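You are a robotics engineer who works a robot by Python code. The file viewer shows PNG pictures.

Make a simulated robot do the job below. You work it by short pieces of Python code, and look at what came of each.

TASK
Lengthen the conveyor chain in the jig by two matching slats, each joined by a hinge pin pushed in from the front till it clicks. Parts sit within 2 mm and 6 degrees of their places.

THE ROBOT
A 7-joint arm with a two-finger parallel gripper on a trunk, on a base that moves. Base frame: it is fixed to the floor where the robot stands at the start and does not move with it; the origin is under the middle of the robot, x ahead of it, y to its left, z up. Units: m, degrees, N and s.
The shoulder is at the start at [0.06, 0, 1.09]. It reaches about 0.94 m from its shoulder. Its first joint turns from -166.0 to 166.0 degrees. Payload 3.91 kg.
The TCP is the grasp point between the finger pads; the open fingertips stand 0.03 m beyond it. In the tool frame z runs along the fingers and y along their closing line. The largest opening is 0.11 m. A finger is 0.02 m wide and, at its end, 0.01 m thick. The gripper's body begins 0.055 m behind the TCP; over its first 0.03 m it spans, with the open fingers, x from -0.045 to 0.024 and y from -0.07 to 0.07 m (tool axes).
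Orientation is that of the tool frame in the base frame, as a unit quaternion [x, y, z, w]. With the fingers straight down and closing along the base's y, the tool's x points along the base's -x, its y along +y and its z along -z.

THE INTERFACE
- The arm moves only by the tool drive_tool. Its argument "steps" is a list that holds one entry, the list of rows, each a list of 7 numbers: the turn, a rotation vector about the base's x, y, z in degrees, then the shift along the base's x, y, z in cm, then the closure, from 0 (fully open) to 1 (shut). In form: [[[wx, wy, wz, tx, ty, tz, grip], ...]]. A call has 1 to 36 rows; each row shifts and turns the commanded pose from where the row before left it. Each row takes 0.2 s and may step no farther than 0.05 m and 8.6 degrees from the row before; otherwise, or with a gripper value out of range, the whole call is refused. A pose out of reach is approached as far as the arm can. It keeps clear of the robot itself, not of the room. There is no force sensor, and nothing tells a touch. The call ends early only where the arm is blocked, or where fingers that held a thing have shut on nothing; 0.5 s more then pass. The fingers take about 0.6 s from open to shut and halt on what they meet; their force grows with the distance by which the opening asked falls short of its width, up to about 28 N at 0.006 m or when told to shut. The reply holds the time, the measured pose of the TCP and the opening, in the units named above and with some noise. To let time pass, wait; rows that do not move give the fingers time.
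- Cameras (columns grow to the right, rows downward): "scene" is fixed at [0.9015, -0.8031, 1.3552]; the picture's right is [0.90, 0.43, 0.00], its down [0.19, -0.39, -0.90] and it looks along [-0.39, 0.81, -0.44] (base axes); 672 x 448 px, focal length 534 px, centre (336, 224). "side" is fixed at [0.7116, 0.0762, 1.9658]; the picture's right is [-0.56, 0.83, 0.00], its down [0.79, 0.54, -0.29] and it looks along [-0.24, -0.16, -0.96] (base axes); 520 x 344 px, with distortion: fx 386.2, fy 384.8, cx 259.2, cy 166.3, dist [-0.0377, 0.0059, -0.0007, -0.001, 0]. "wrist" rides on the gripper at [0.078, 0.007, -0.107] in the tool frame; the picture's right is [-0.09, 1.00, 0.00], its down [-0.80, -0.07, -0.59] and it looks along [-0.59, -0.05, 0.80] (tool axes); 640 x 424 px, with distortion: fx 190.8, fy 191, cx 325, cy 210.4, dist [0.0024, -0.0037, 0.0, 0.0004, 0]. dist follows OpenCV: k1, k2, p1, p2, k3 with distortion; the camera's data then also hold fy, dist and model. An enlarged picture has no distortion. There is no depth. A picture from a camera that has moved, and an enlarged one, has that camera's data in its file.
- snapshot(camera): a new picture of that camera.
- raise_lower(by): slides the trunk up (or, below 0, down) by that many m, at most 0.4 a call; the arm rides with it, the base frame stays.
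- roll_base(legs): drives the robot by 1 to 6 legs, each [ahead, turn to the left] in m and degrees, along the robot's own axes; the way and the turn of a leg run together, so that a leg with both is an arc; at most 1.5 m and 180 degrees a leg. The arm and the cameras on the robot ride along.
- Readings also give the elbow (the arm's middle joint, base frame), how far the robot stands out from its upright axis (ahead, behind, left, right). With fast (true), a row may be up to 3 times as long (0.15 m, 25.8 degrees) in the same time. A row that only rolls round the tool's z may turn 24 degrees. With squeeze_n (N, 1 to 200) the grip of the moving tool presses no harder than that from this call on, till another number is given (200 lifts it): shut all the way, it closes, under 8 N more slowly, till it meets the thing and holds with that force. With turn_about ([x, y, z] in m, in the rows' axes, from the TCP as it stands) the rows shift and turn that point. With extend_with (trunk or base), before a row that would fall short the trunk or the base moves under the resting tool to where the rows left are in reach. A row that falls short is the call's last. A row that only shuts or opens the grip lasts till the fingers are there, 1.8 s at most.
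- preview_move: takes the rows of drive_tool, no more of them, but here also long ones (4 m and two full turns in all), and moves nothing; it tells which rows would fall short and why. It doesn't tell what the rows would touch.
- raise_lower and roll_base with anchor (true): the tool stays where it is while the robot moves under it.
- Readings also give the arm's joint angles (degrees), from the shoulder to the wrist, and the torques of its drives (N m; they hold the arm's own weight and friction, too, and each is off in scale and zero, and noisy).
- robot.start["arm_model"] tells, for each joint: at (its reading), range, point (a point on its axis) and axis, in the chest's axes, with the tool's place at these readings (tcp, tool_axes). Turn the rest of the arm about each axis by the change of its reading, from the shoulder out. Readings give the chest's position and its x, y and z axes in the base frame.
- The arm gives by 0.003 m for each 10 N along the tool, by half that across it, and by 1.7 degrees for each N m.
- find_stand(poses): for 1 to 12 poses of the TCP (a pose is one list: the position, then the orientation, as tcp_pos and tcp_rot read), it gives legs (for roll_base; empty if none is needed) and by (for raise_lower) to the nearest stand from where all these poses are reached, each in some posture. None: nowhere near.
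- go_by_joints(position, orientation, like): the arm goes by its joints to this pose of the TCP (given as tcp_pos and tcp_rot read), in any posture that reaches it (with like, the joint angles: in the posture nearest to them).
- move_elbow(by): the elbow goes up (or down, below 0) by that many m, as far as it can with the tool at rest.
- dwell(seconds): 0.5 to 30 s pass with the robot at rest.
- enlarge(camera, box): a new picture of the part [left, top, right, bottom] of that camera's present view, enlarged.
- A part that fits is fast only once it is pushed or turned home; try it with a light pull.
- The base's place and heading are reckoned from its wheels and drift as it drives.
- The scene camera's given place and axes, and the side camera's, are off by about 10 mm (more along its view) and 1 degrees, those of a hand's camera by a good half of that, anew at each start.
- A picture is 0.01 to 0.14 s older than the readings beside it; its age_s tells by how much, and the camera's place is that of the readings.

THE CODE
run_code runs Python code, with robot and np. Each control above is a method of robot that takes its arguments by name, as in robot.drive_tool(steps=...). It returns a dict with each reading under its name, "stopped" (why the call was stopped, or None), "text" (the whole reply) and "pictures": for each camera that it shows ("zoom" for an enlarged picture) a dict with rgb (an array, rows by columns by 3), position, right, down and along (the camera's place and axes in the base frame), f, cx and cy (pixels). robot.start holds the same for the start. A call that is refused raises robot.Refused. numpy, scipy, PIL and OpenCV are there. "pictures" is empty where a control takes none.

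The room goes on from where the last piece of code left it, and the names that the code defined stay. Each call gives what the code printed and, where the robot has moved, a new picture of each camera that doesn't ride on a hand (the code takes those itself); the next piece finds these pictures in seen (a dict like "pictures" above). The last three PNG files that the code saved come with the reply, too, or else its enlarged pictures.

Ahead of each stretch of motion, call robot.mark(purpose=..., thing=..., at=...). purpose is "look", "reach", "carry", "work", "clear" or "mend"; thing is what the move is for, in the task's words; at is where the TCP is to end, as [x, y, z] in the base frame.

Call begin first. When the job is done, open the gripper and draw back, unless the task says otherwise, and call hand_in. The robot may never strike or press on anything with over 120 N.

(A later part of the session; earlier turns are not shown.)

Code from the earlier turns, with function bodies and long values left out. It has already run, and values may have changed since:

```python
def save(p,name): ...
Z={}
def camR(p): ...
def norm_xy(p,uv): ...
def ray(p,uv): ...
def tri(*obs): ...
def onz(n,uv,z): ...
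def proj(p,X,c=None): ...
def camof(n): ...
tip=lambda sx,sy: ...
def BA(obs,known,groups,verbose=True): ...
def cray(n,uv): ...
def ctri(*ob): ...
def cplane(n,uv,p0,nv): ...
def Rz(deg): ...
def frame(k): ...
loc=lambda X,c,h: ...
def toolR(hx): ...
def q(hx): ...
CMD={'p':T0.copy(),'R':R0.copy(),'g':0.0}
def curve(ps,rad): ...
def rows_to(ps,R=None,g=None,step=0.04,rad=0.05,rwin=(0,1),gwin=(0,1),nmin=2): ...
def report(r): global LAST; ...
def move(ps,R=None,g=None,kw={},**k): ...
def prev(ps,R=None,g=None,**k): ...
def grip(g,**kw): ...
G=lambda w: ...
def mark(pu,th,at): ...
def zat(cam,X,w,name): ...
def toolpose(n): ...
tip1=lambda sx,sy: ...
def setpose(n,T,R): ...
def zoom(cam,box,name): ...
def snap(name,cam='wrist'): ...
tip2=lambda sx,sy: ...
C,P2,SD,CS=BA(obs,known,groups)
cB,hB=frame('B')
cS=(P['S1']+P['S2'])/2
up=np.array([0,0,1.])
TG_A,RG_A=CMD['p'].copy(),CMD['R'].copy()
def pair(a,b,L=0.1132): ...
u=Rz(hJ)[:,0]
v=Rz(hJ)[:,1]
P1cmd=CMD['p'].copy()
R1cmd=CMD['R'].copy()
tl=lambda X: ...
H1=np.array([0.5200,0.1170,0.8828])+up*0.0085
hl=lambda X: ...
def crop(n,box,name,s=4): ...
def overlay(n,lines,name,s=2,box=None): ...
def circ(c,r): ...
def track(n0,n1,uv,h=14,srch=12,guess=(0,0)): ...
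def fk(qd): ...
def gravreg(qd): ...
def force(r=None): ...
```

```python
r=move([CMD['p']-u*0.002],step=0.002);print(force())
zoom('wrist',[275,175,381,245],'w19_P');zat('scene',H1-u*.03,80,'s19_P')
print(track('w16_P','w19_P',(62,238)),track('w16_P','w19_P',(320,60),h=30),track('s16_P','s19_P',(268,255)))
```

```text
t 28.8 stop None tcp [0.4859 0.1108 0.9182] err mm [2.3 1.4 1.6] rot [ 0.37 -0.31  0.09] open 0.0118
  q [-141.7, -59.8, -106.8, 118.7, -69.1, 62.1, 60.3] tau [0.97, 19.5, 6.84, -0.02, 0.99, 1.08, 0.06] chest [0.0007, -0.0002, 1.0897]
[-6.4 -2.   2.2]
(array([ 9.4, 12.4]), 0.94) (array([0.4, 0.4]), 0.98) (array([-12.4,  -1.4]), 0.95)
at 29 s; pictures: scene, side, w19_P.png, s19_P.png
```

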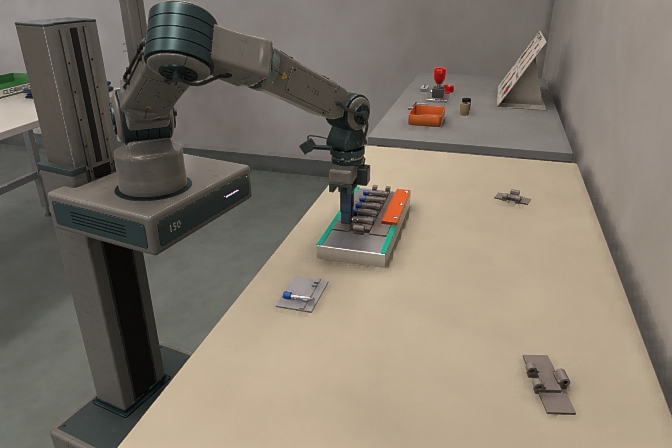

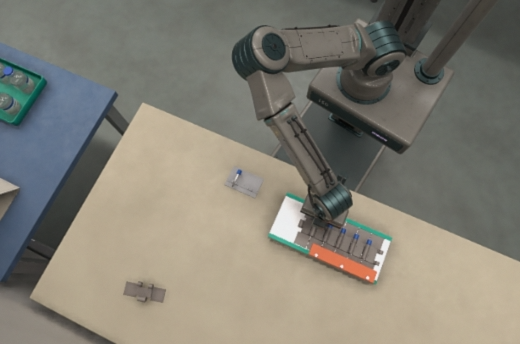

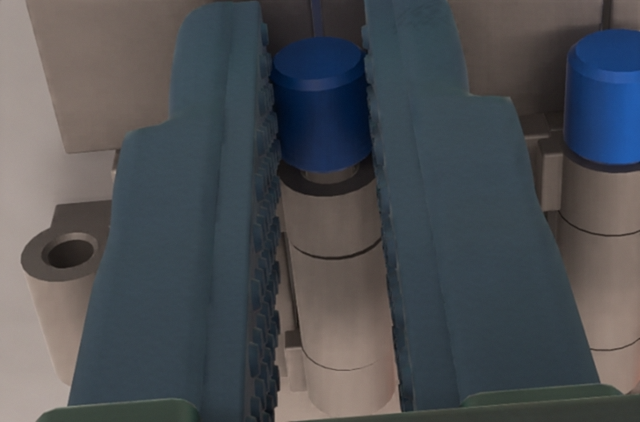

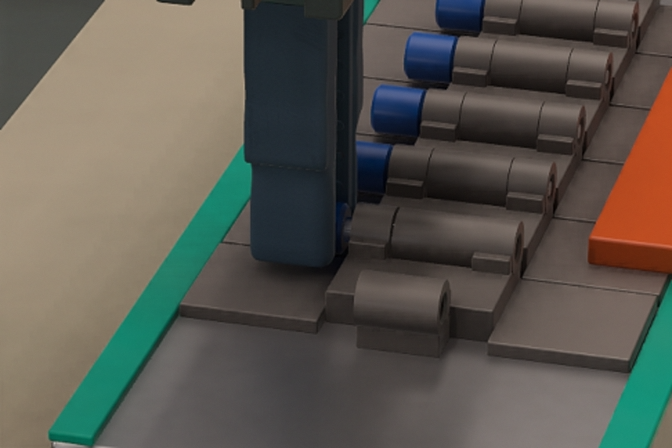

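```python
mark('work','first hinge pin',np.array([0.4895,0.1118,0.917]))
r=move([CMD['p']+u*0.0195],step=0.005);print(force())
zoom('wrist',[275,175,381,245],'w20_P');zat('scene',H1-u*.03,80,'s20_P');zat('side',H1-u*.03,80,'d20_P')
print(track('w16_P','w20_P',(62,238)),track('w16_P','w20_P',(320,60),h=30),track('s16_P','s20_P',(268,255)))
```

```text
t 30.2 stop None tcp [0.4897 0.1118 0.9187] err mm [-13.   -1.1   2.1] rot [-0.37  1.58  0.21] open 0.0118
  q [-143.3, -60.9, -107.4, 115.6, -67.1, 64.4, 58.1] tau [-0.67, 21.86, 9.83, -10.18, -4.63, -3.66, 0.08] chest [-0.0037, 0.0, 1.091]
[26.2  2.4 -9. ]
(array([-0.4, -3.4]), 1.0) (array([-0.4, -3.1]), 0.96) (array([ 2.1, -0.2]), 0.95)
at 30 s; pictures: scene, side, w20_P.png, s20_P.png, d20_P.png
```

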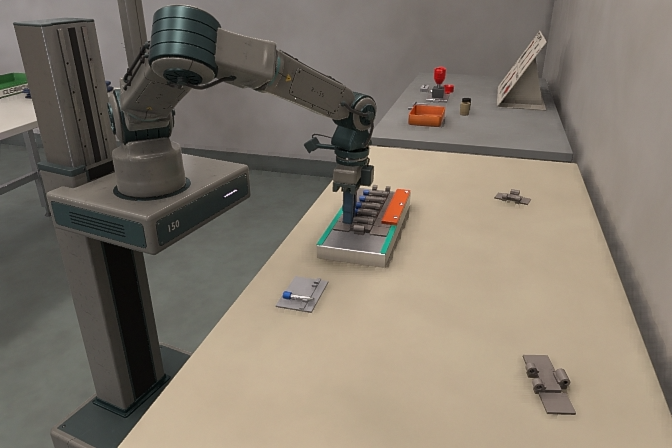

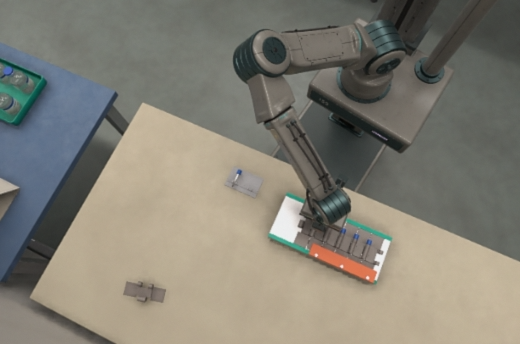

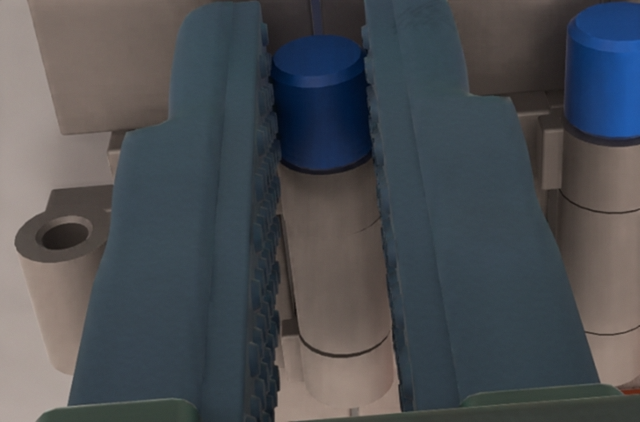

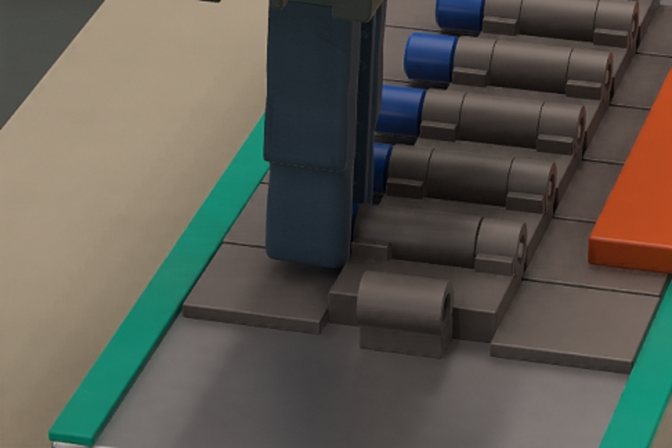

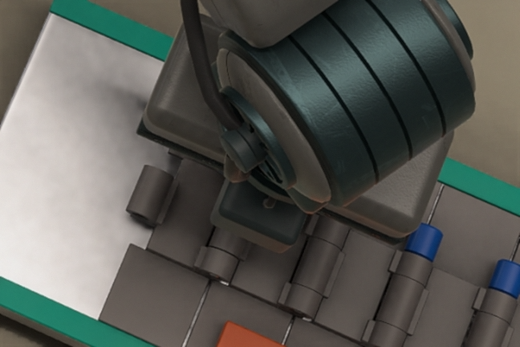

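```python
zat('scene',H1+u*.018+v*.03,40,'s20_T');zat('side',H1+u*.018+v*.03,40,'d20_T');crop('w20_P',(250,0,640,260),'c0',3)
```

```text
at 30 s; pictures: s20_T.png, d20_T.png, c0.png
```

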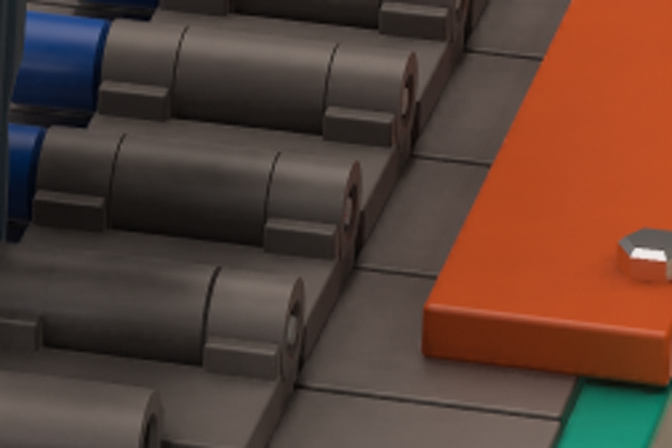

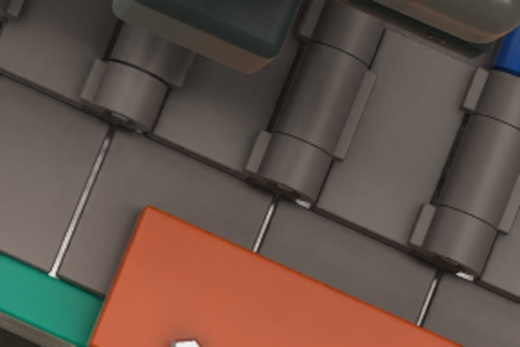

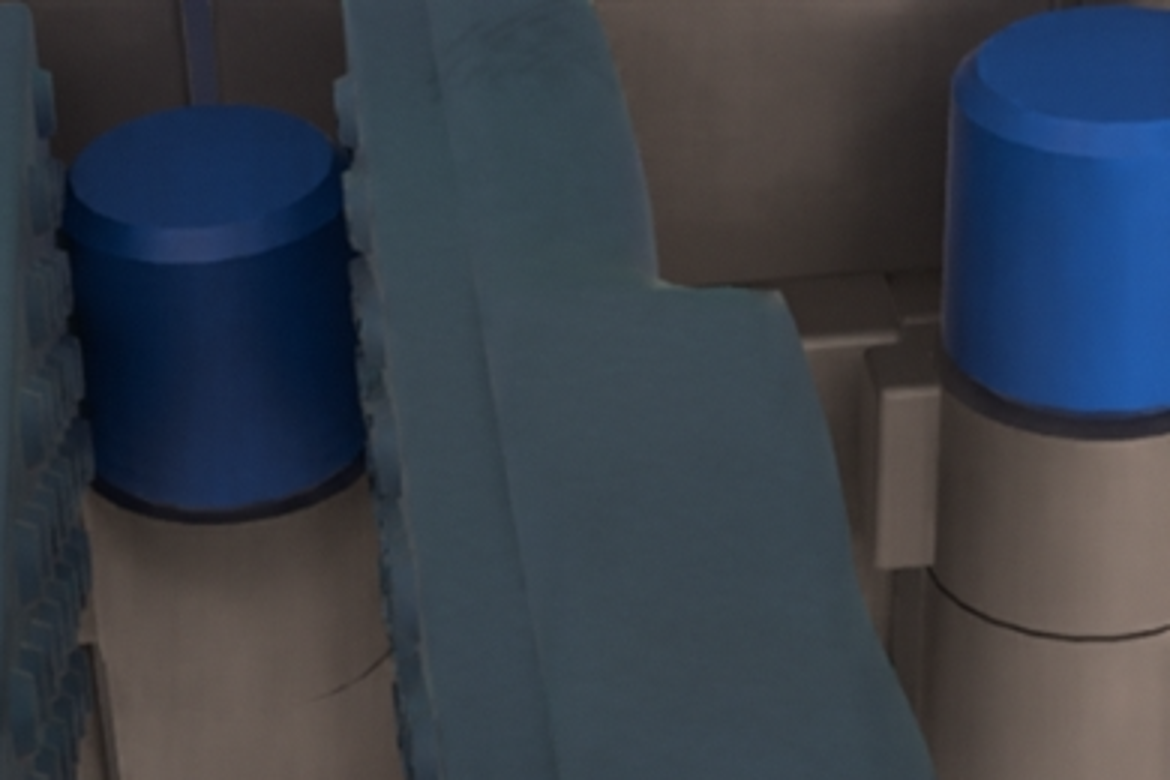

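```python
mark('work','first hinge pin',np.array([0.4875,0.111,0.917]))
r=move([CMD['p']-u*0.0175],step=0.005);print(force())
zoom('wrist',[275,175,381,245],'w21_P');zat('scene',H1-u*.03,80,'s21_P')
print(track('w20_P','w21_P',(62,235)),track('w20_P','w21_P',(320,60),h=30),track('s20_P','s21_P',(270,255)))
```

```text
t 31.4 stop None tcp [0.4882 0.1121 0.9179] err mm [2.7 2.3 1.3] rot [ 0.27 -0.44  0.09] open 0.0118
  q [-142.2, -59.8, -107.1, 118.2, -69.0, 62.1, 60.2] tau [0.48, 18.39, 5.94, 0.95, 1.3, 1.05, 0.08] chest [0.0021, 0.001, 1.0898]
[-7.6 -1.1 -1.2]
(array([0.3, 3.4]), 0.98) (array([-0.4,  0.2]), 0.95) (array([-4.6, -0.4]), 0.92)
at 31 s; pictures: scene, side, w21_P.png, s21_P.png
```

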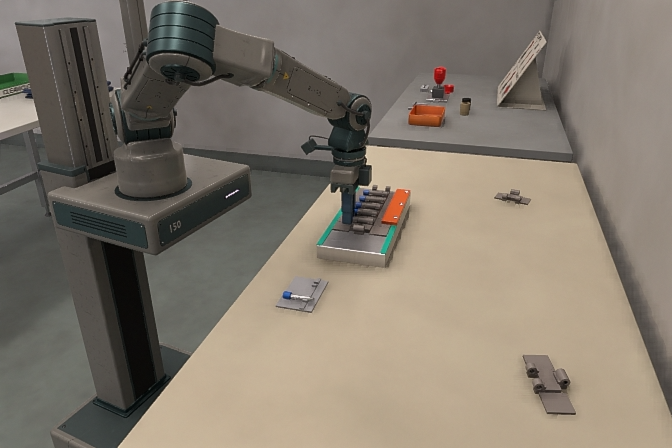

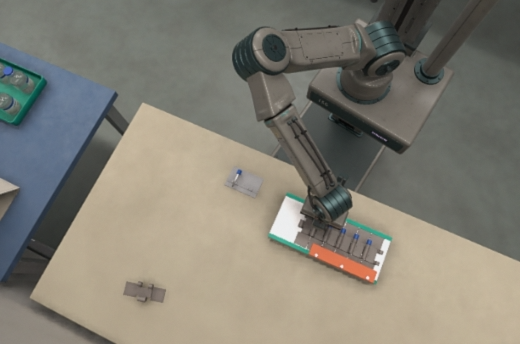

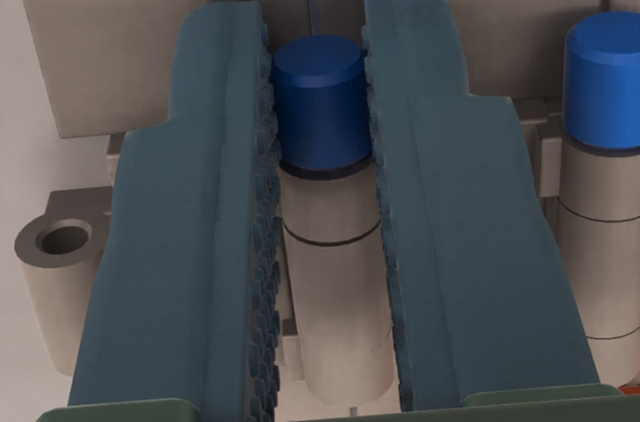

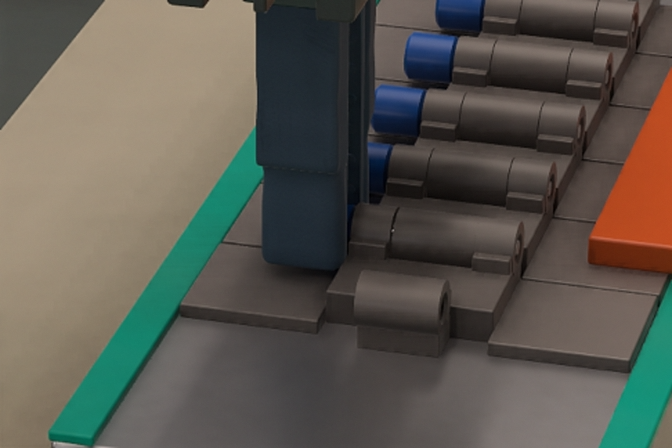

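```python
r=move([CMD['p']-u*0.001],step=0.002);print(force())
zoom('wrist',[275,175,381,245],'w22_P');zat('scene',H1-u*.03,80,'s22_P')
print(track('w20_P','w22_P',(62,235),srch=25),track('w20_P','w22_P',(320,60),h=30),track('s20_P','s22_P',(270,255),srch=25))
```

```text
t 31.9 stop None tcp [0.4878 0.1119 0.9179] err mm [3.2 2.3 1.3] rot [ 0.28 -0.55  0.09] open 0.0118
  q [-142.0, -59.8, -107.1, 118.4, -69.2, 61.9, 60.3] tau [1.59, 18.35, 5.01, 1.58, 1.56, 1.78, 0.0] chest [0.0022, 0.0012, 1.0899]
[-10.2  -3.3  -0.6]
(array([1.4, 4.6]), 0.98) (array([-0.2,  0.3]), 0.95) (array([-5.6, -0.6]), 0.91)
at 32 s; pictures: scene, side, w22_P.png, s22_P.png
```

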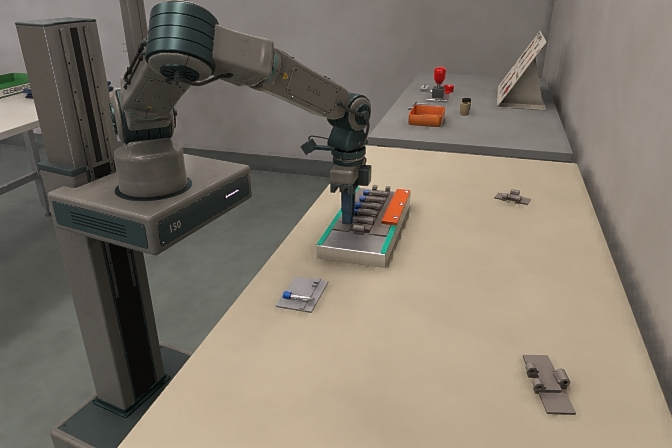

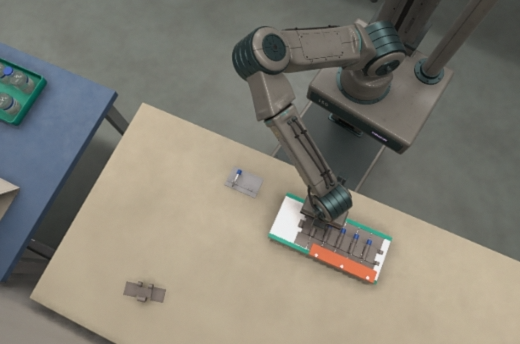

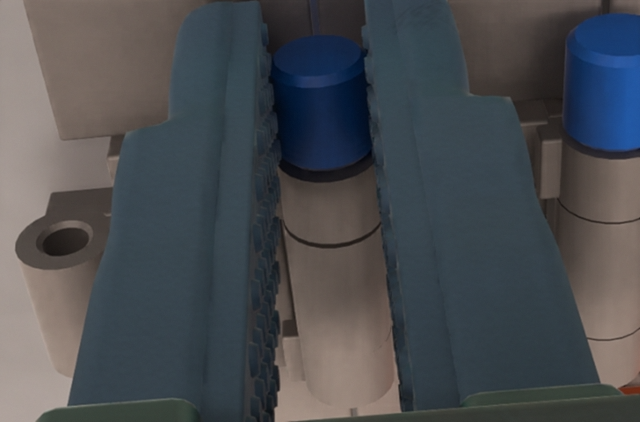

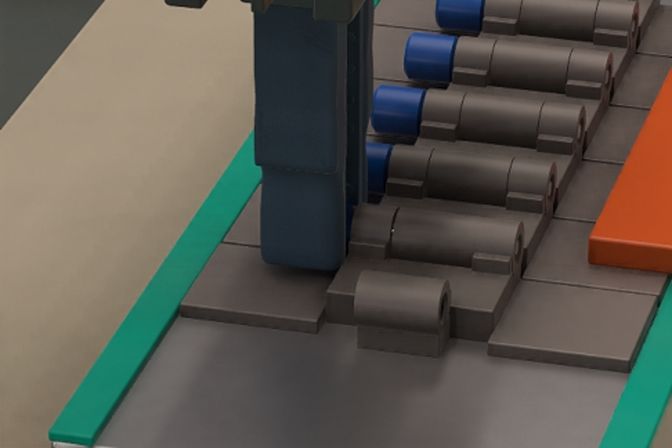

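```python
mark('work','first hinge pin',np.array([0.4895,0.1118,0.917]))
r=move([CMD['p']+u*0.012],step=0.004);print(force())
zoom('wrist',[275,175,381,245],'w23_P')
print(track('w20_P','w23_P',(62,235),srch=25),track('w20_P','w23_P',(320,60),h=30))
b=CMD['p']-u*0.0055
mark('clear','first hinge pin',b+up*0.03)
rows,p,R,g=rows_to([b],step=0.003);rows.append([0,0,0,0,0,0,G(0.022)])
r=robot.drive_tool(steps=[rows]);CMD.update(p=p,g=G(0.022));report(r)
zoom('wrist',[275,175,381,245],'w24_P')
for uv in [(143,103),(300,167),(519,262)]: print('table',cplane('si0',uv,[0,0,.849],[0,0,1]))
for uv in [(0,226),(283,346)]: print('table',cplane('ch_si',uv,[0,0,.849],[0,0,1]))
print('chest',ctri(('ch_sc',(521,163)),('ch_si',(256,213))),ctri(('ch_sc',(374,251)),('ch_si',(155,152))),ctri(('ch_sc',(559,121)),('ch_si',(294,230))))
zat('scene',H1-u*.03,80,'s24_P')
```

```text
t 33.0 stop None tcp [0.4894 0.1134 0.9181] err mm [-7.   1.6  1.5] rot [-0.04  0.46 -0.02] open 0.0118
  q [-142.6, -61.0, -106.8, 116.9, -68.6, 63.9, 59.6] tau [-0.41, 20.76, 8.88, -5.47, -1.81, -1.32, -0.06] chest [-0.0011, -0.0006, 1.0906]
[10.1  0.7 -2.2]
(array([1.2, 1.6]), 1.0) (array([0.2, 0.4]), 0.98)
t 33.9 stop None tcp [0.4893 0.113  0.9179] err mm [-1.6  2.2  1.3] rot [0.22 0.13 0.09] open 0.0214
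  q [-142.1, -60.8, -106.6, 117.5, -69.1, 63.2, 59.9] tau [-0.04, 20.81, 7.7, -2.1, -0.26, -0.15, 0.05] chest [-0.0003, 0.0001, 1.0898]
table [ 0.4818 -0.5471  0.849 ]
table [ 0.3772 -0.0192  0.849 ]
table [0.2604 0.6474 0.849 ]
table [ 0.4239 -0.2197  0.849 ]
table [0.3311 0.2803 0.849 ]
chest (array([0.1726, 0.1275, 0.8863]), [0.82, 0.82]) (array([ 0.172, -0.07 ,  0.883]), [0.18, 0.18]) (array([0.1723, 0.1915, 0.9054]), [1.4, 1.4])
at 34 s; pictures: scene, side, w23_P.png, w24_P.png, s24_P.png
```

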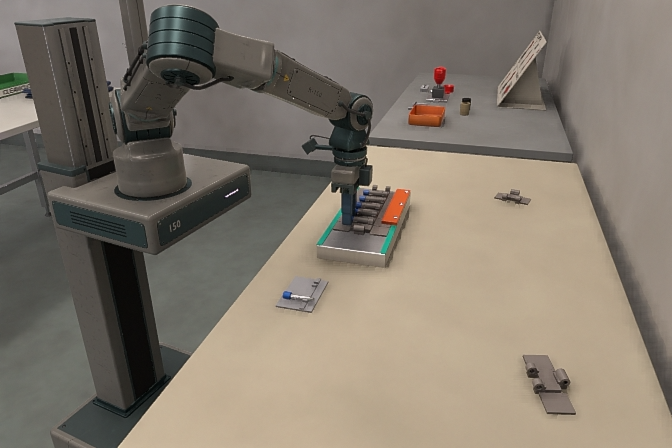

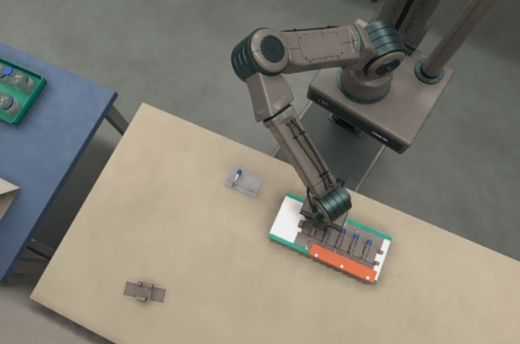

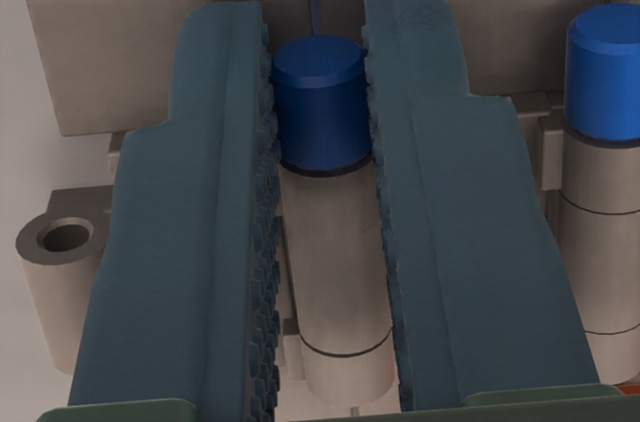

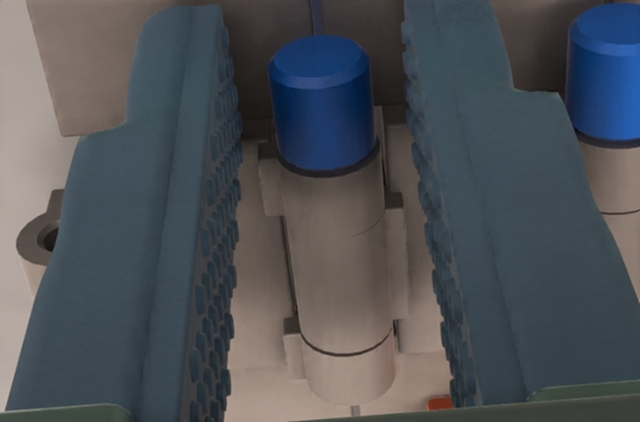

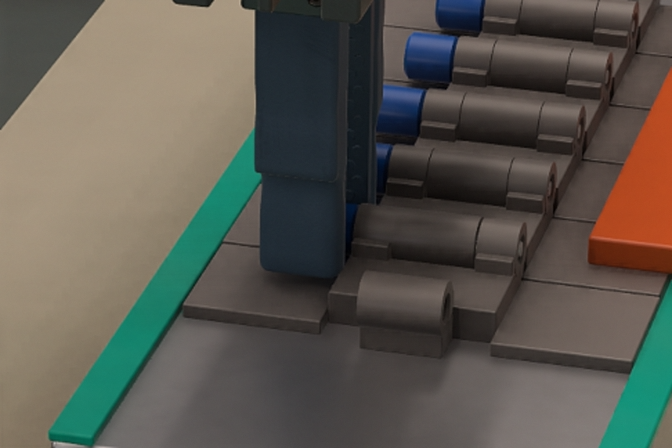

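```python
gB=cB+Rz(hB)@[0,.011,.0314]
Lb=0.18;th=np.radians(10);bp=np.array([Lb/th*np.sin(th),Lb/th*(1-np.cos(th)),0])
tgt=Rz(-10)@(gB+up*0.06-bp);print(tgt)
path=[CMD['p']+up*0.06,tgt+[-.03,.06,.02],tgt]
t=prev(path,toolR(hB+80),G(0.062),rwin=(.15,1),gwin=(.2,.8),step=0.045,rad=0.035)
assert 'every row' in t
mark('reach','second matching slat',gB)
r=move(path,toolR(hB+80),G(0.062),rwin=(.15,1),gwin=(.2,.8),step=0.045,rad=0.035)
zat('scene',H1-u*.03,80,'s25_P');zat('side',H1-u*.03,80,'d25_P')
def chest(r):
    A=np.array(r['chest axes']).T;U,S,Vt=np.linalg.svd(A);return np.array(r['chest position']),U@Vt
def roll(legs):
    c0,A0=chest(LAST);r=robot.roll_base(legs=legs);c1,A1=chest(r)
    D=A1@A0.T;D=Rz(np.degrees(np.arctan2(D[1,0],D[0,0])));c1[2]=c0[2]
    CMD['p']=c1+D@(CMD['p']-c0);CMD['R']=D@CMD['R'];report(r);print(r['text']);return r
r=roll([[Lb,10.0]])
print(CMD['p'],gB)
zat('wrist',cB,150,'w26_B');zat('scene',cB+[0,0,.03],150,'s26_B')
```

```text
[ 0.6901 -0.3192  0.9449]
16 every row is in reach
t 37.7 stop None tcp [ 0.6902 -0.3204  0.9468] err mm [ 0.1 -1.2  1.9] rot [0.1  0.13 0.03] open 0.0619
  q [-134.0, -77.7, -109.5, 42.1, -67.2, 86.6, -20.9] tau [0.52, 31.34, 5.33, -1.94, 0.03, 0.02, -0.03] chest [-0.0002, 0.0002, 1.089]
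t 39.0 stop None tcp [ 0.9126 -0.1765  0.9444] err mm [-2.2  0.6 -0.5] rot [-0.05  0.22  0.06] open 0.0619
  q [-134.2, -77.7, -109.6, 41.9, -67.2, 86.6, -20.9] tau [3.46, 32.44, 5.05, -2.37, -0.26, 0.06, -0.04] chest [0.1788, 0.015, 1.0884]
time: 39.0
tcp_pos: [0.9126, -0.1765, 0.9444]
tcp_rot: [-0.212, 0.977, 0.0, -0.002]
opening: 0.0619
joint angles: [-134.2, -77.7, -109.6, 41.9, -67.2, 86.6, -20.9]
joint torques: [3.46, 32.44, 5.05, -2.37, -0.26, 0.06, -0.04]
elbow: [0.5605, -0.1607, 1.156]
trunk travel left (down, up): [-0.534, 0.076]
robot x, y, heading: [0.173, 0.0161, 10.0]
stands out: [0.739, 0.256, 0.258, 0.379]
chest position: [0.1788, 0.015, 1.0884]
chest axes: [[0.9842, 0.1771, -0.002], [-0.1771, 0.9842, -0.0005], [0.0019, 0.0009, 1.0]]
[ 0.9148 -0.1771  0.9449] [ 0.9142 -0.1788  0.8849]
at 39 s; pictures: scene, side, d25_P.png, w26_B.png, s26_B.png
```

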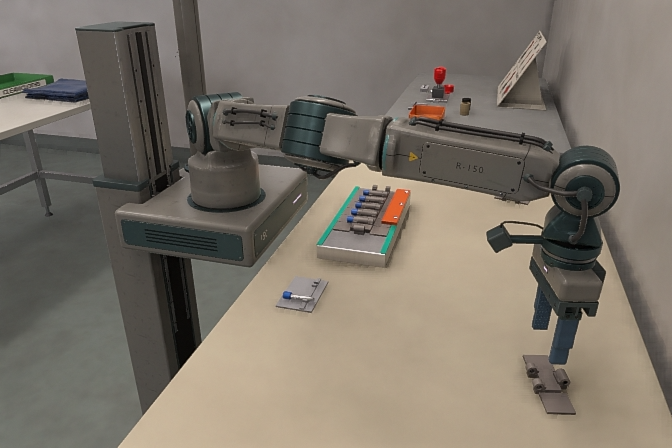

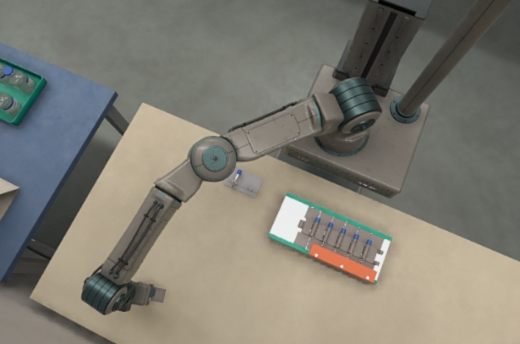

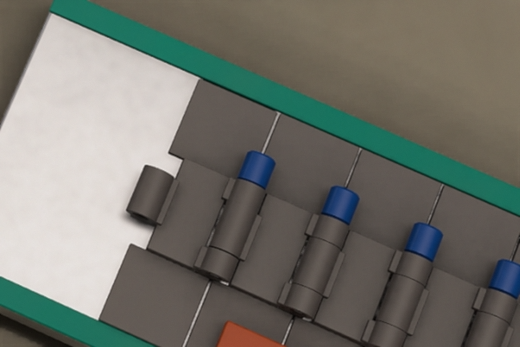

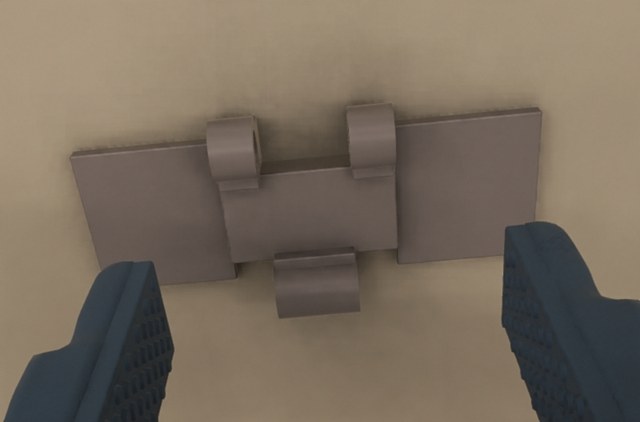

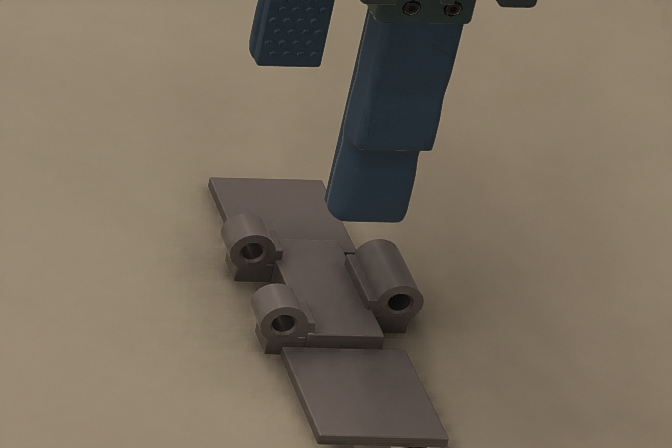

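```python
zat('wrist',cB,150,'w27_B')
print(track('w26_B','w27_B',(72,156)),track('w26_B','w27_B',(540,112)))
mB,aB=pair(('w26_B',(70,157)),('w26_B',(542,112)));print(mB,aB,tl(mB))
m3,a3=pair(('w3_A',(77,169)),('w3_A',(560,123)));print('A in hand',(RG_A.T@(m3-TG_A)*1000).round(1),a3-np.degrees(np.arctan2(RG_A[1,1],RG_A[0,1])))
m1,a1=pair(('w1_A',(78,180)),('w1_A',(556,132)));print('A from hover',m1,a1)
for uv in [(235,277),(398,264)]: print(loc(cplane('w26_B',uv,mB,up),mB,aB))
for uv in [(279,318),(360,311)]: print(loc(cplane('w26_B',uv,mB+up*.013,up),mB,aB))
for uv in [(207,123),(251,120),(348,111),(393,108)]: print(loc(cplane('w26_B',uv,mB+up*.006,up),mB,aB))
print(np.degrees(np.arctan2(CMD['R'][1,1],CMD['R'][0,1])))
```

```text
(array([ 0.1, -0.1]), 1.0) (array([-0.1, -0.1]), 1.0)
[ 0.9087 -0.1853  0.8541] 114.23418811181745 [ 8.9 -4.9 90.9]
A in hand [ 6.1  0.1 33. ] 0.2661501000866764
A from hover [ 0.6837 -0.2256  0.8533] 87.17665686696081
[-21.9 -36.2   0. ]
[ 21.4 -36.5   0. ]
[-10.5 -42.1  13. ]
[ 10.4 -42.1  13. ]
[-21.2   6.8   6. ]
[-11.1   6.5   6. ]
[11.1  6.5  6. ]
[21.3  6.2  6. ]
114.42173112544805
at 39 s; pictures: w27_B.png
```

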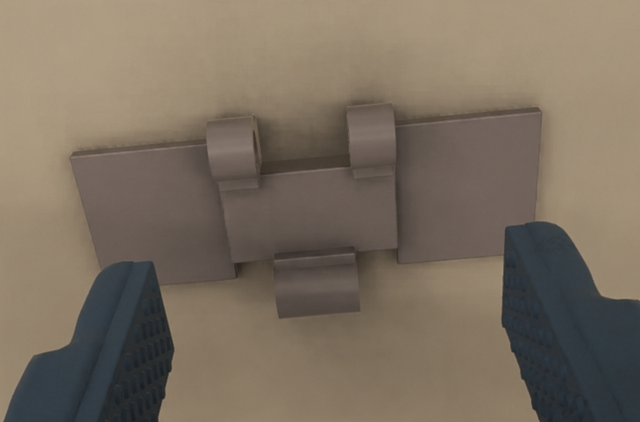

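```python
gB=CMD['p']+CMD['R']@[0.0022,-0.0049,0.0584]
prev([gB],Rz(-.4)@CMD['R'])
mark('reach','second matching slat',gB)
r=move([gB+up*0.025,gB],Rz(-.4)@CMD['R'],G(0.056),step=0.02)
zat('wrist',mB-Rz(aB)[:,1]*.018,190,'w28_B');zat('scene',cB+[0,0,.005],110,'s28_B');print(force())
```

```text
2 every row is in reach
t 40.4 stop None tcp [ 0.9131 -0.1826  0.886 ] err mm [-1.7 -0.1 -0.5] rot [-0.02  0.11 -0.12] open 0.0548
  q [-133.9, -82.3, -111.1, 42.0, -68.9, 82.1, -20.6] tau [0.57, 32.28, 5.74, -2.02, -0.04, -0.09, -0.02] chest [0.1774, 0.0147, 1.0894]
[ 0.1 -0.3  1.1]
at 40 s; pictures: scene, side, w28_B.png, s28_B.png
```

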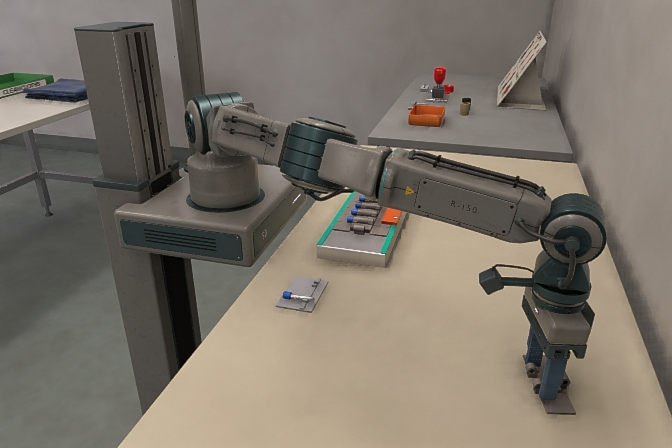

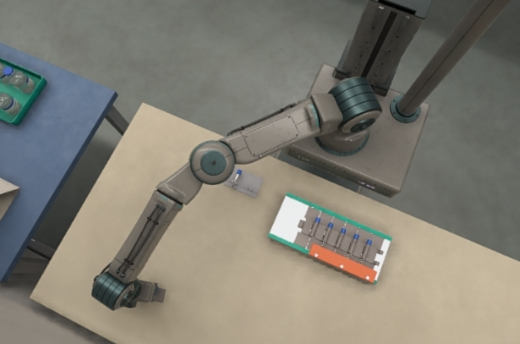

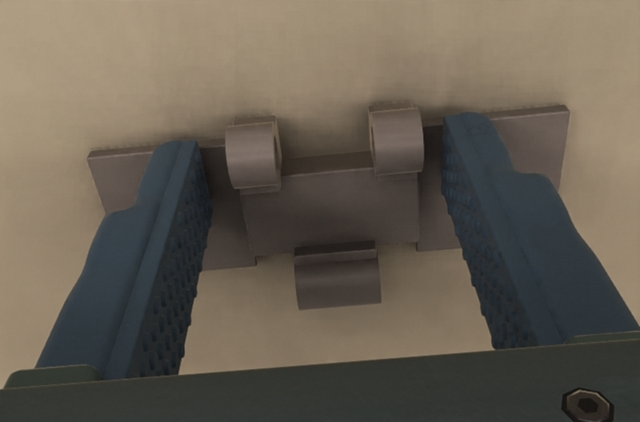

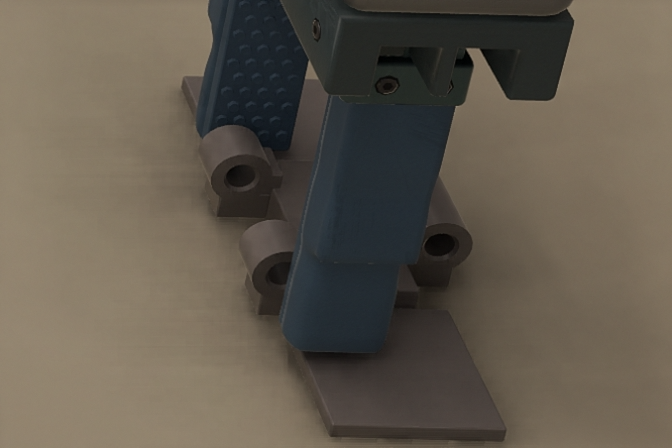

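```python
mB,aB=pair(('w28_B',(87,157)),('w28_B',(570,110)));print(mB,aB,tl(mB))
assert abs(tl(mB)[1])<2 and 30.5<tl(mB)[2]<34.5
grip(G(0.033))
zoom('wrist',[235,122,425,248],'w29_B')
p2=P1cmd-v*0.0381
mark('carry','second matching slat',p2)
r=move([CMD['p']+up*0.05],step=0.02)
zoom('wrist',[235,122,425,248],'w30_B')
assert 0.039<r['opening']<0.044
r=roll([[-Lb,-10.0]])
zoom('wrist',[235,122,425,248],'w31_B')
```

```text
[ 0.9085 -0.1843  0.8532] 114.40696392058287 [ 6.5  0.9 33.3]
t 41.0 stop None tcp [ 0.9132 -0.1829  0.886 ] err mm [-1.6 -0.4 -0.5] rot [ 0.09  0.14 -0.12] open 0.0419
  q [-134.0, -82.3, -111.1, 41.9, -68.9, 82.2, -20.7] tau [-0.01, 31.4, 5.71, -2.14, -0.04, 0.04, -0.04] chest [0.1775, 0.0147, 1.0894]
t 42.2 stop None tcp [ 0.9121 -0.1817  0.937 ] err mm [-2.7  0.8  0.5] rot [ 0.09  0.14 -0.26] open 0.0419
  q [-134.3, -78.7, -109.8, 40.6, -67.6, 86.3, -21.4] tau [-0.85, 32.48, 5.78, -2.21, 0.02, 0.08, -0.07] chest [0.1775, 0.0146, 1.0894]
t 44.0 stop None tcp [ 0.6906 -0.3204  0.9359] err mm [-3.2 -0.2 -0.6] rot [ 0.11  0.01 -0.16] open 0.0419
  q [-134.3, -78.7, -109.8, 40.9, -67.6, 86.2, -21.3] tau [0.12, 32.66, 5.82, -1.87, -0.03, -0.09, 0.02] chest [-0.0002, -0.0027, 1.0885]
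time: 44.0
tcp_pos: [0.6906, -0.3204, 0.9359]
tcp_rot: [-0.124, 0.992, 0.001, 0.0]
opening: 0.0419
joint angles: [-134.3, -78.7, -109.8, 40.9, -67.6, 86.2, -21.3]
joint torques: [0.12, 32.66, 5.82, -1.87, -0.03, -0.09, 0.02]
elbow: [0.3466, -0.2415, 1.1501]
trunk travel left (down, up): [-0.534, 0.076]
robot x, y, heading: [0.0038, -0.0031, 0.5]
stands out: [0.737, 0.25, 0.258, 0.385]
chest position: [-0.0002, -0.0027, 1.0885]
chest axes: [[0.9999, 0.0103, 0.0002], [-0.0103, 0.9999, 0.0001], [-0.0002, -0.0001, 1.0]]
at 44 s; pictures: scene, side, w29_B.png, w30_B.png, w31_B.png
```

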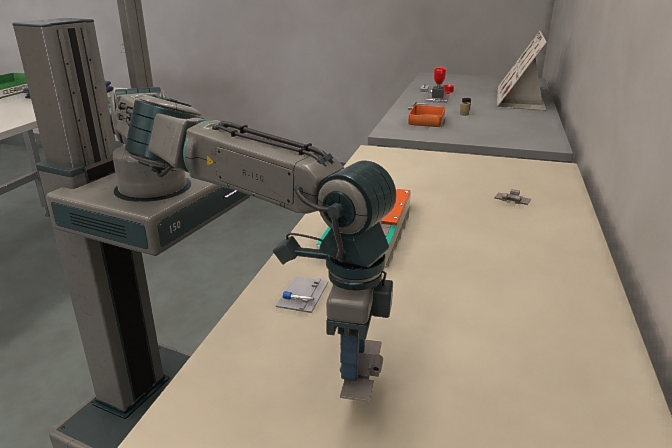

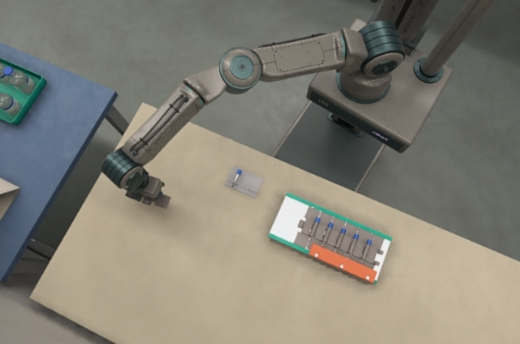

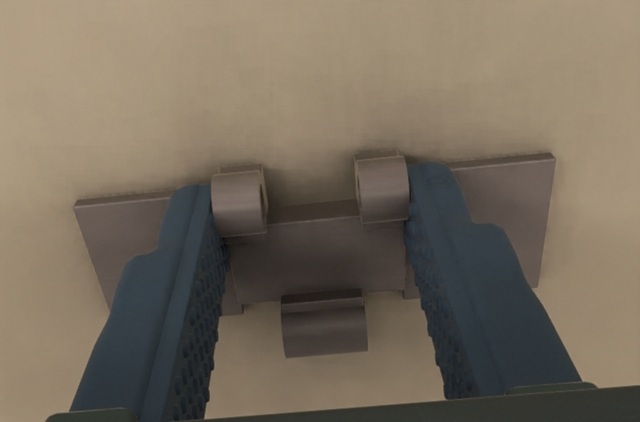

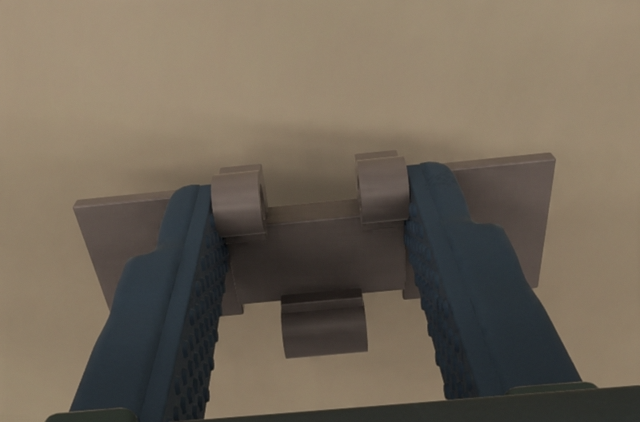

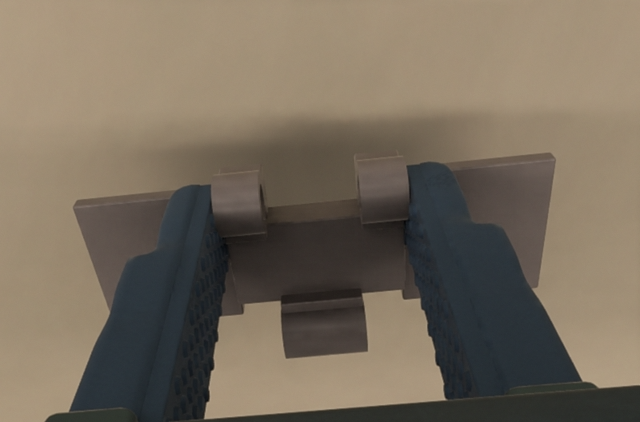

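```python
zoom('side',[260,20,500,210],'ch_si2');zoom('scene',[30,130,290,303],'ch_sc2')
for uv,z in [((256,213),.886),((155,152),.883),((294,236),.9),((130,130),.92)]:
    d,s=track('ch_si','ch_si2',uv,h=12,srch=6);print(uv,d,s,cplane('ch_si',uv,[0,0,z],up),((cplane('ch_si',uv+d,[0,0,z],up)-cplane('ch_si',uv,[0,0,z],up))*1000).round(1))
zat('scene',CMD['p']-up*.025,110,'s31_B');zat('side',CMD['p']-up*.025,80,'d31_B')
Bc=[CMD['p']+CMD['R']@[x,y,.033] for x,y in[(.0062,-.0566),(.0062-.0365,-.0566),(.0062-.0365,.0566),(.0062,.0566)]]
print(proj(Z['s31_B'],np.array(Bc),C[0]),proj(Z['d31_B'],np.array(Bc),C[1]))
```

```text
(256, 213) [ 0.5 -1. ] 0.99 [0.1732 0.1278 0.886 ] [-2.  -0.2  0. ]
(155, 152) [0.  0.2] 0.99 [ 0.1722 -0.0699  0.883 ] [0.3 0.2 0. ]
(294, 236) [ 0.8 -1.5] 1.0 [0.1801 0.1977 0.9   ] [-3.  -0.2  0. ]
(130, 130) [ 0.  -0.2] 0.98 [ 0.1798 -0.1208  0.92  ] [-0.3 -0.2  0. ]
[[250.9512 440.1705]
 [434.4241 468.2661]
 [510.6445 106.6798]
 [351.1385  85.6725]] [[156.6494 119.8552]
 [120.4719 196.0771]
 [356.3991 284.9005]
 [390.9235 207.0214]]
at 44 s; pictures: ch_sc2.png, s31_B.png, d31_B.png
```

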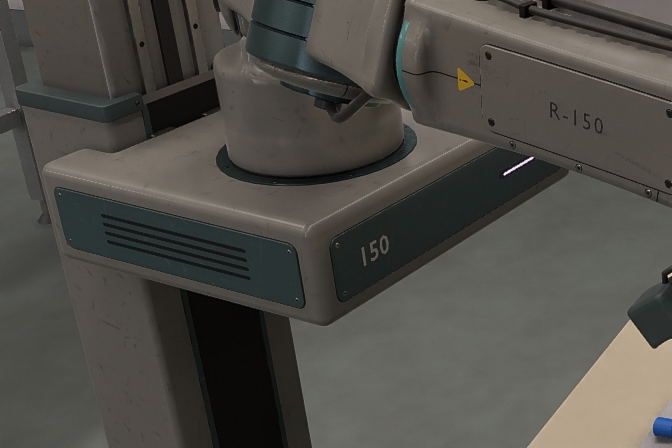

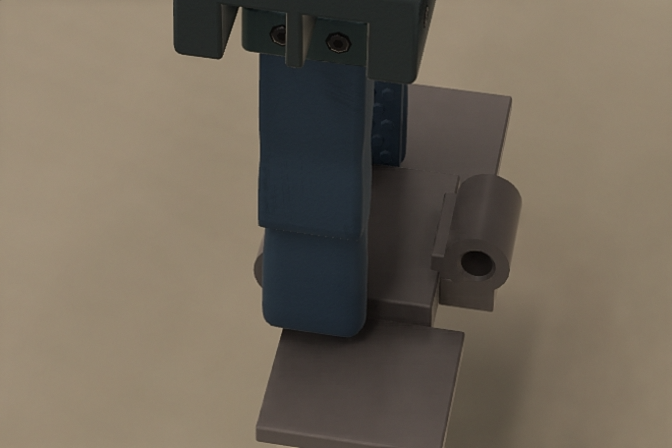

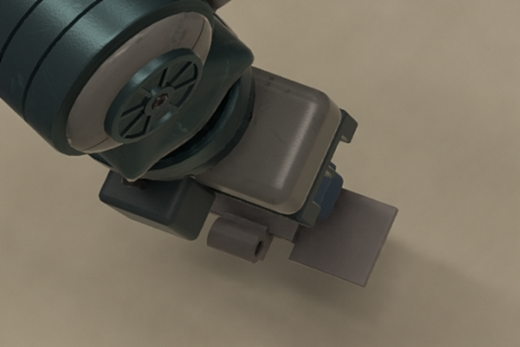

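```python
p2=P1cmd-v*0.0381+u*0.001
hov=p2-v*0.022+up*0.006
path=[hov+up*0.04-v*0.03+u*0.01,hov]
t=prev(path,R1cmd,rwin=(0,.9),step=0.045);assert 'every row' in t
mark('carry','second matching slat',p2)
r=move(path,R1cmd,rwin=(0,.9),step=0.045)
zoom('wrist',[235,132,341,202],'w32_L');zoom('wrist',[310,122,416,192],'w32_R');zat('scene',cS-v*.055,90,'s32_S')
```

```text
18 every row is in reach
t 47.9 stop None tcp [0.5295 0.0519 0.9207] err mm [-3.6  0.7 -0.8] rot [0.4  0.12 0.06] open 0.0419
  q [-141.4, -51.5, -118.9, 111.3, -56.7, 54.4, 132.1] tau [-0.13, 20.32, 6.7, -3.15, -0.02, -0.02, -0.03] chest [0.0001, -0.0026, 1.0885]
at 48 s; pictures: scene, side, w32_L.png, w32_R.png, s32_S.png
```

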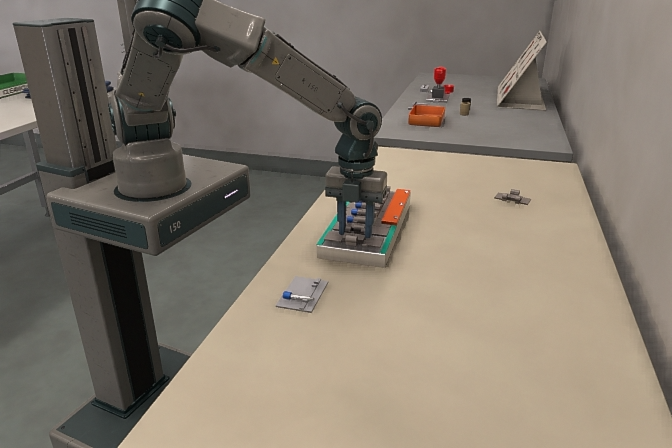

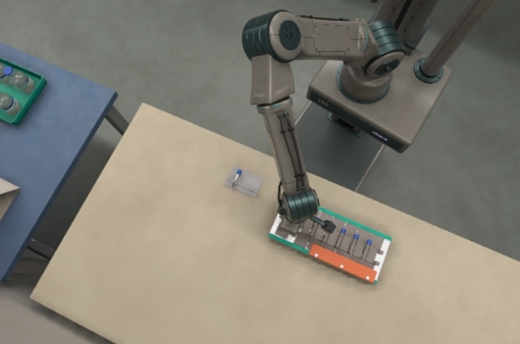

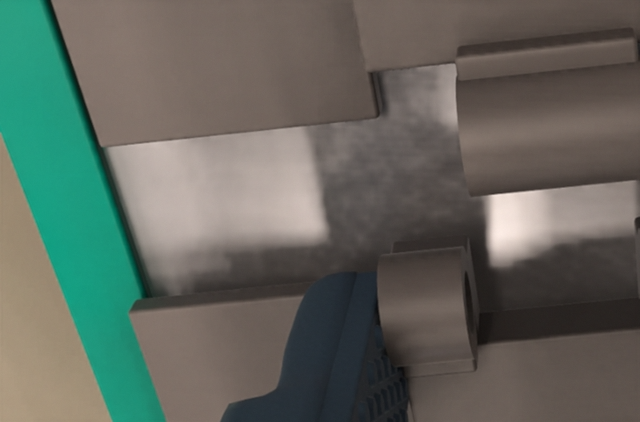

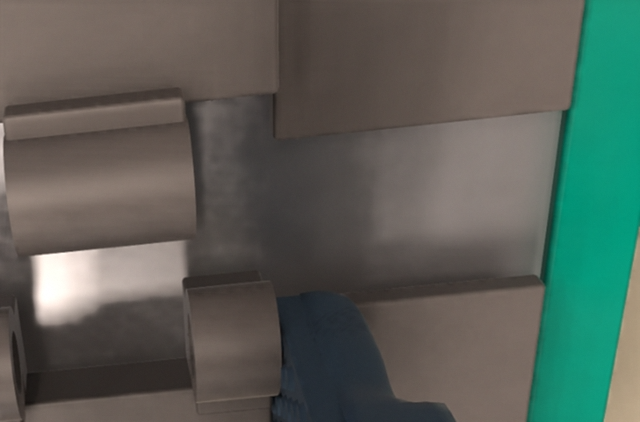

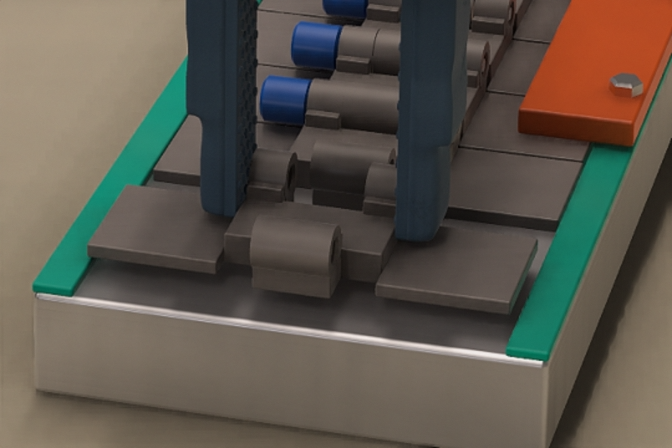

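```python
mS,aS=pair(('w32_L',(101,147)),('w32_R',(570,108)))
mA,aA=pair(('w32_L',(129,312)),('w32_R',(544,285)))
print(mS,aS,mA,aA,'held rel',loc(mA,mS,aS))
for n,uv in [('w32_L',(378,117)),('w32_R',(275,138))]: print(loc(cplane(n,uv,mS,up),mS,aS))
for n,uv in [('w32_L',(470,196)),('w32_R',(195,237))]: print('kn',loc(cplane(n,uv,mS+up*.012,up),mS,aS))
for n,uv in [('w32_L',(379,255)),('w32_L',(464,248)),('w32_R',(186,290)),('w32_R',(272,282))]: print('held kn',loc(cplane(n,uv,mA+up*.0055,up),mS,aS))
for k,a,b in [('A1',('w32_L',(129,312)),('s32_S',(127,185))),('A4',('w32_R',(544,285)),('s32_S',(537,238))),('S1',('w32_L',(101,147)),('s32_S',(153,169))),('S2',('w32_R',(570,108)),('s32_S',(556,217)))]:
    X,e=ctri(a,b);print(k,loc(X,mS,aS),e)
```

```text
[0.5299 0.0778 0.8838] 10.500343367920584 [0.5318 0.0571 0.8884] 10.583367263868162 held rel [ -1.9 -20.6   4.6]
[-21.5   0.    0. ]
[21.5  0.2  0. ]
kn [-10.4  -6.3  12. ]
kn [10.5 -6.3 12. ]
held kn [-22.9 -13.6  10.1]
held kn [-12.3 -13.8  10.1]
held kn [  9.2 -13.7  10.1]
held kn [ 19.6 -13.8  10.1]
A1 [-60.3 -21.2   4.5] [1.59, 1.59]
A4 [ 52.8 -20.6   5.1] [1.68, 1.68]
S1 [-58.7  -0.5  -0.4] [1.81, 1.81]
S2 [54.2  0.1  1.5] [1.82, 1.82]
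at 48 s; pictures: none, as the robot has not moved
```

```python
b=CMD['p'].copy()
r=move([b+u*0.0015+v*0.002-up*0.002,b+u*0.0015+v*0.0055-up*0.004],step=0.003,rad=0.001)
zoom('wrist',[235,132,341,202],'w33_L');zoom('wrist',[310,122,416,192],'w33_R');zat('scene',cS-v*.055,90,'s33_S');print(force())
```

```text
t 48.9 stop None tcp [0.5314 0.055  0.9158] err mm [-2.2 -1.8 -1.7] rot [-0.07 -0.09 -0.19] open 0.0419
  q [-142.7, -51.7, -119.6, 111.1, -57.4, 54.2, 133.2] tau [-0.73, 20.41, 6.62, -3.47, -0.2, -0.33, -0.01] chest [-0.0001, -0.0027, 1.0885]
[ 1.6  0.3 -0.7]
at 49 s; pictures: scene, side, w33_L.png, w33_R.png, s33_S.png
```

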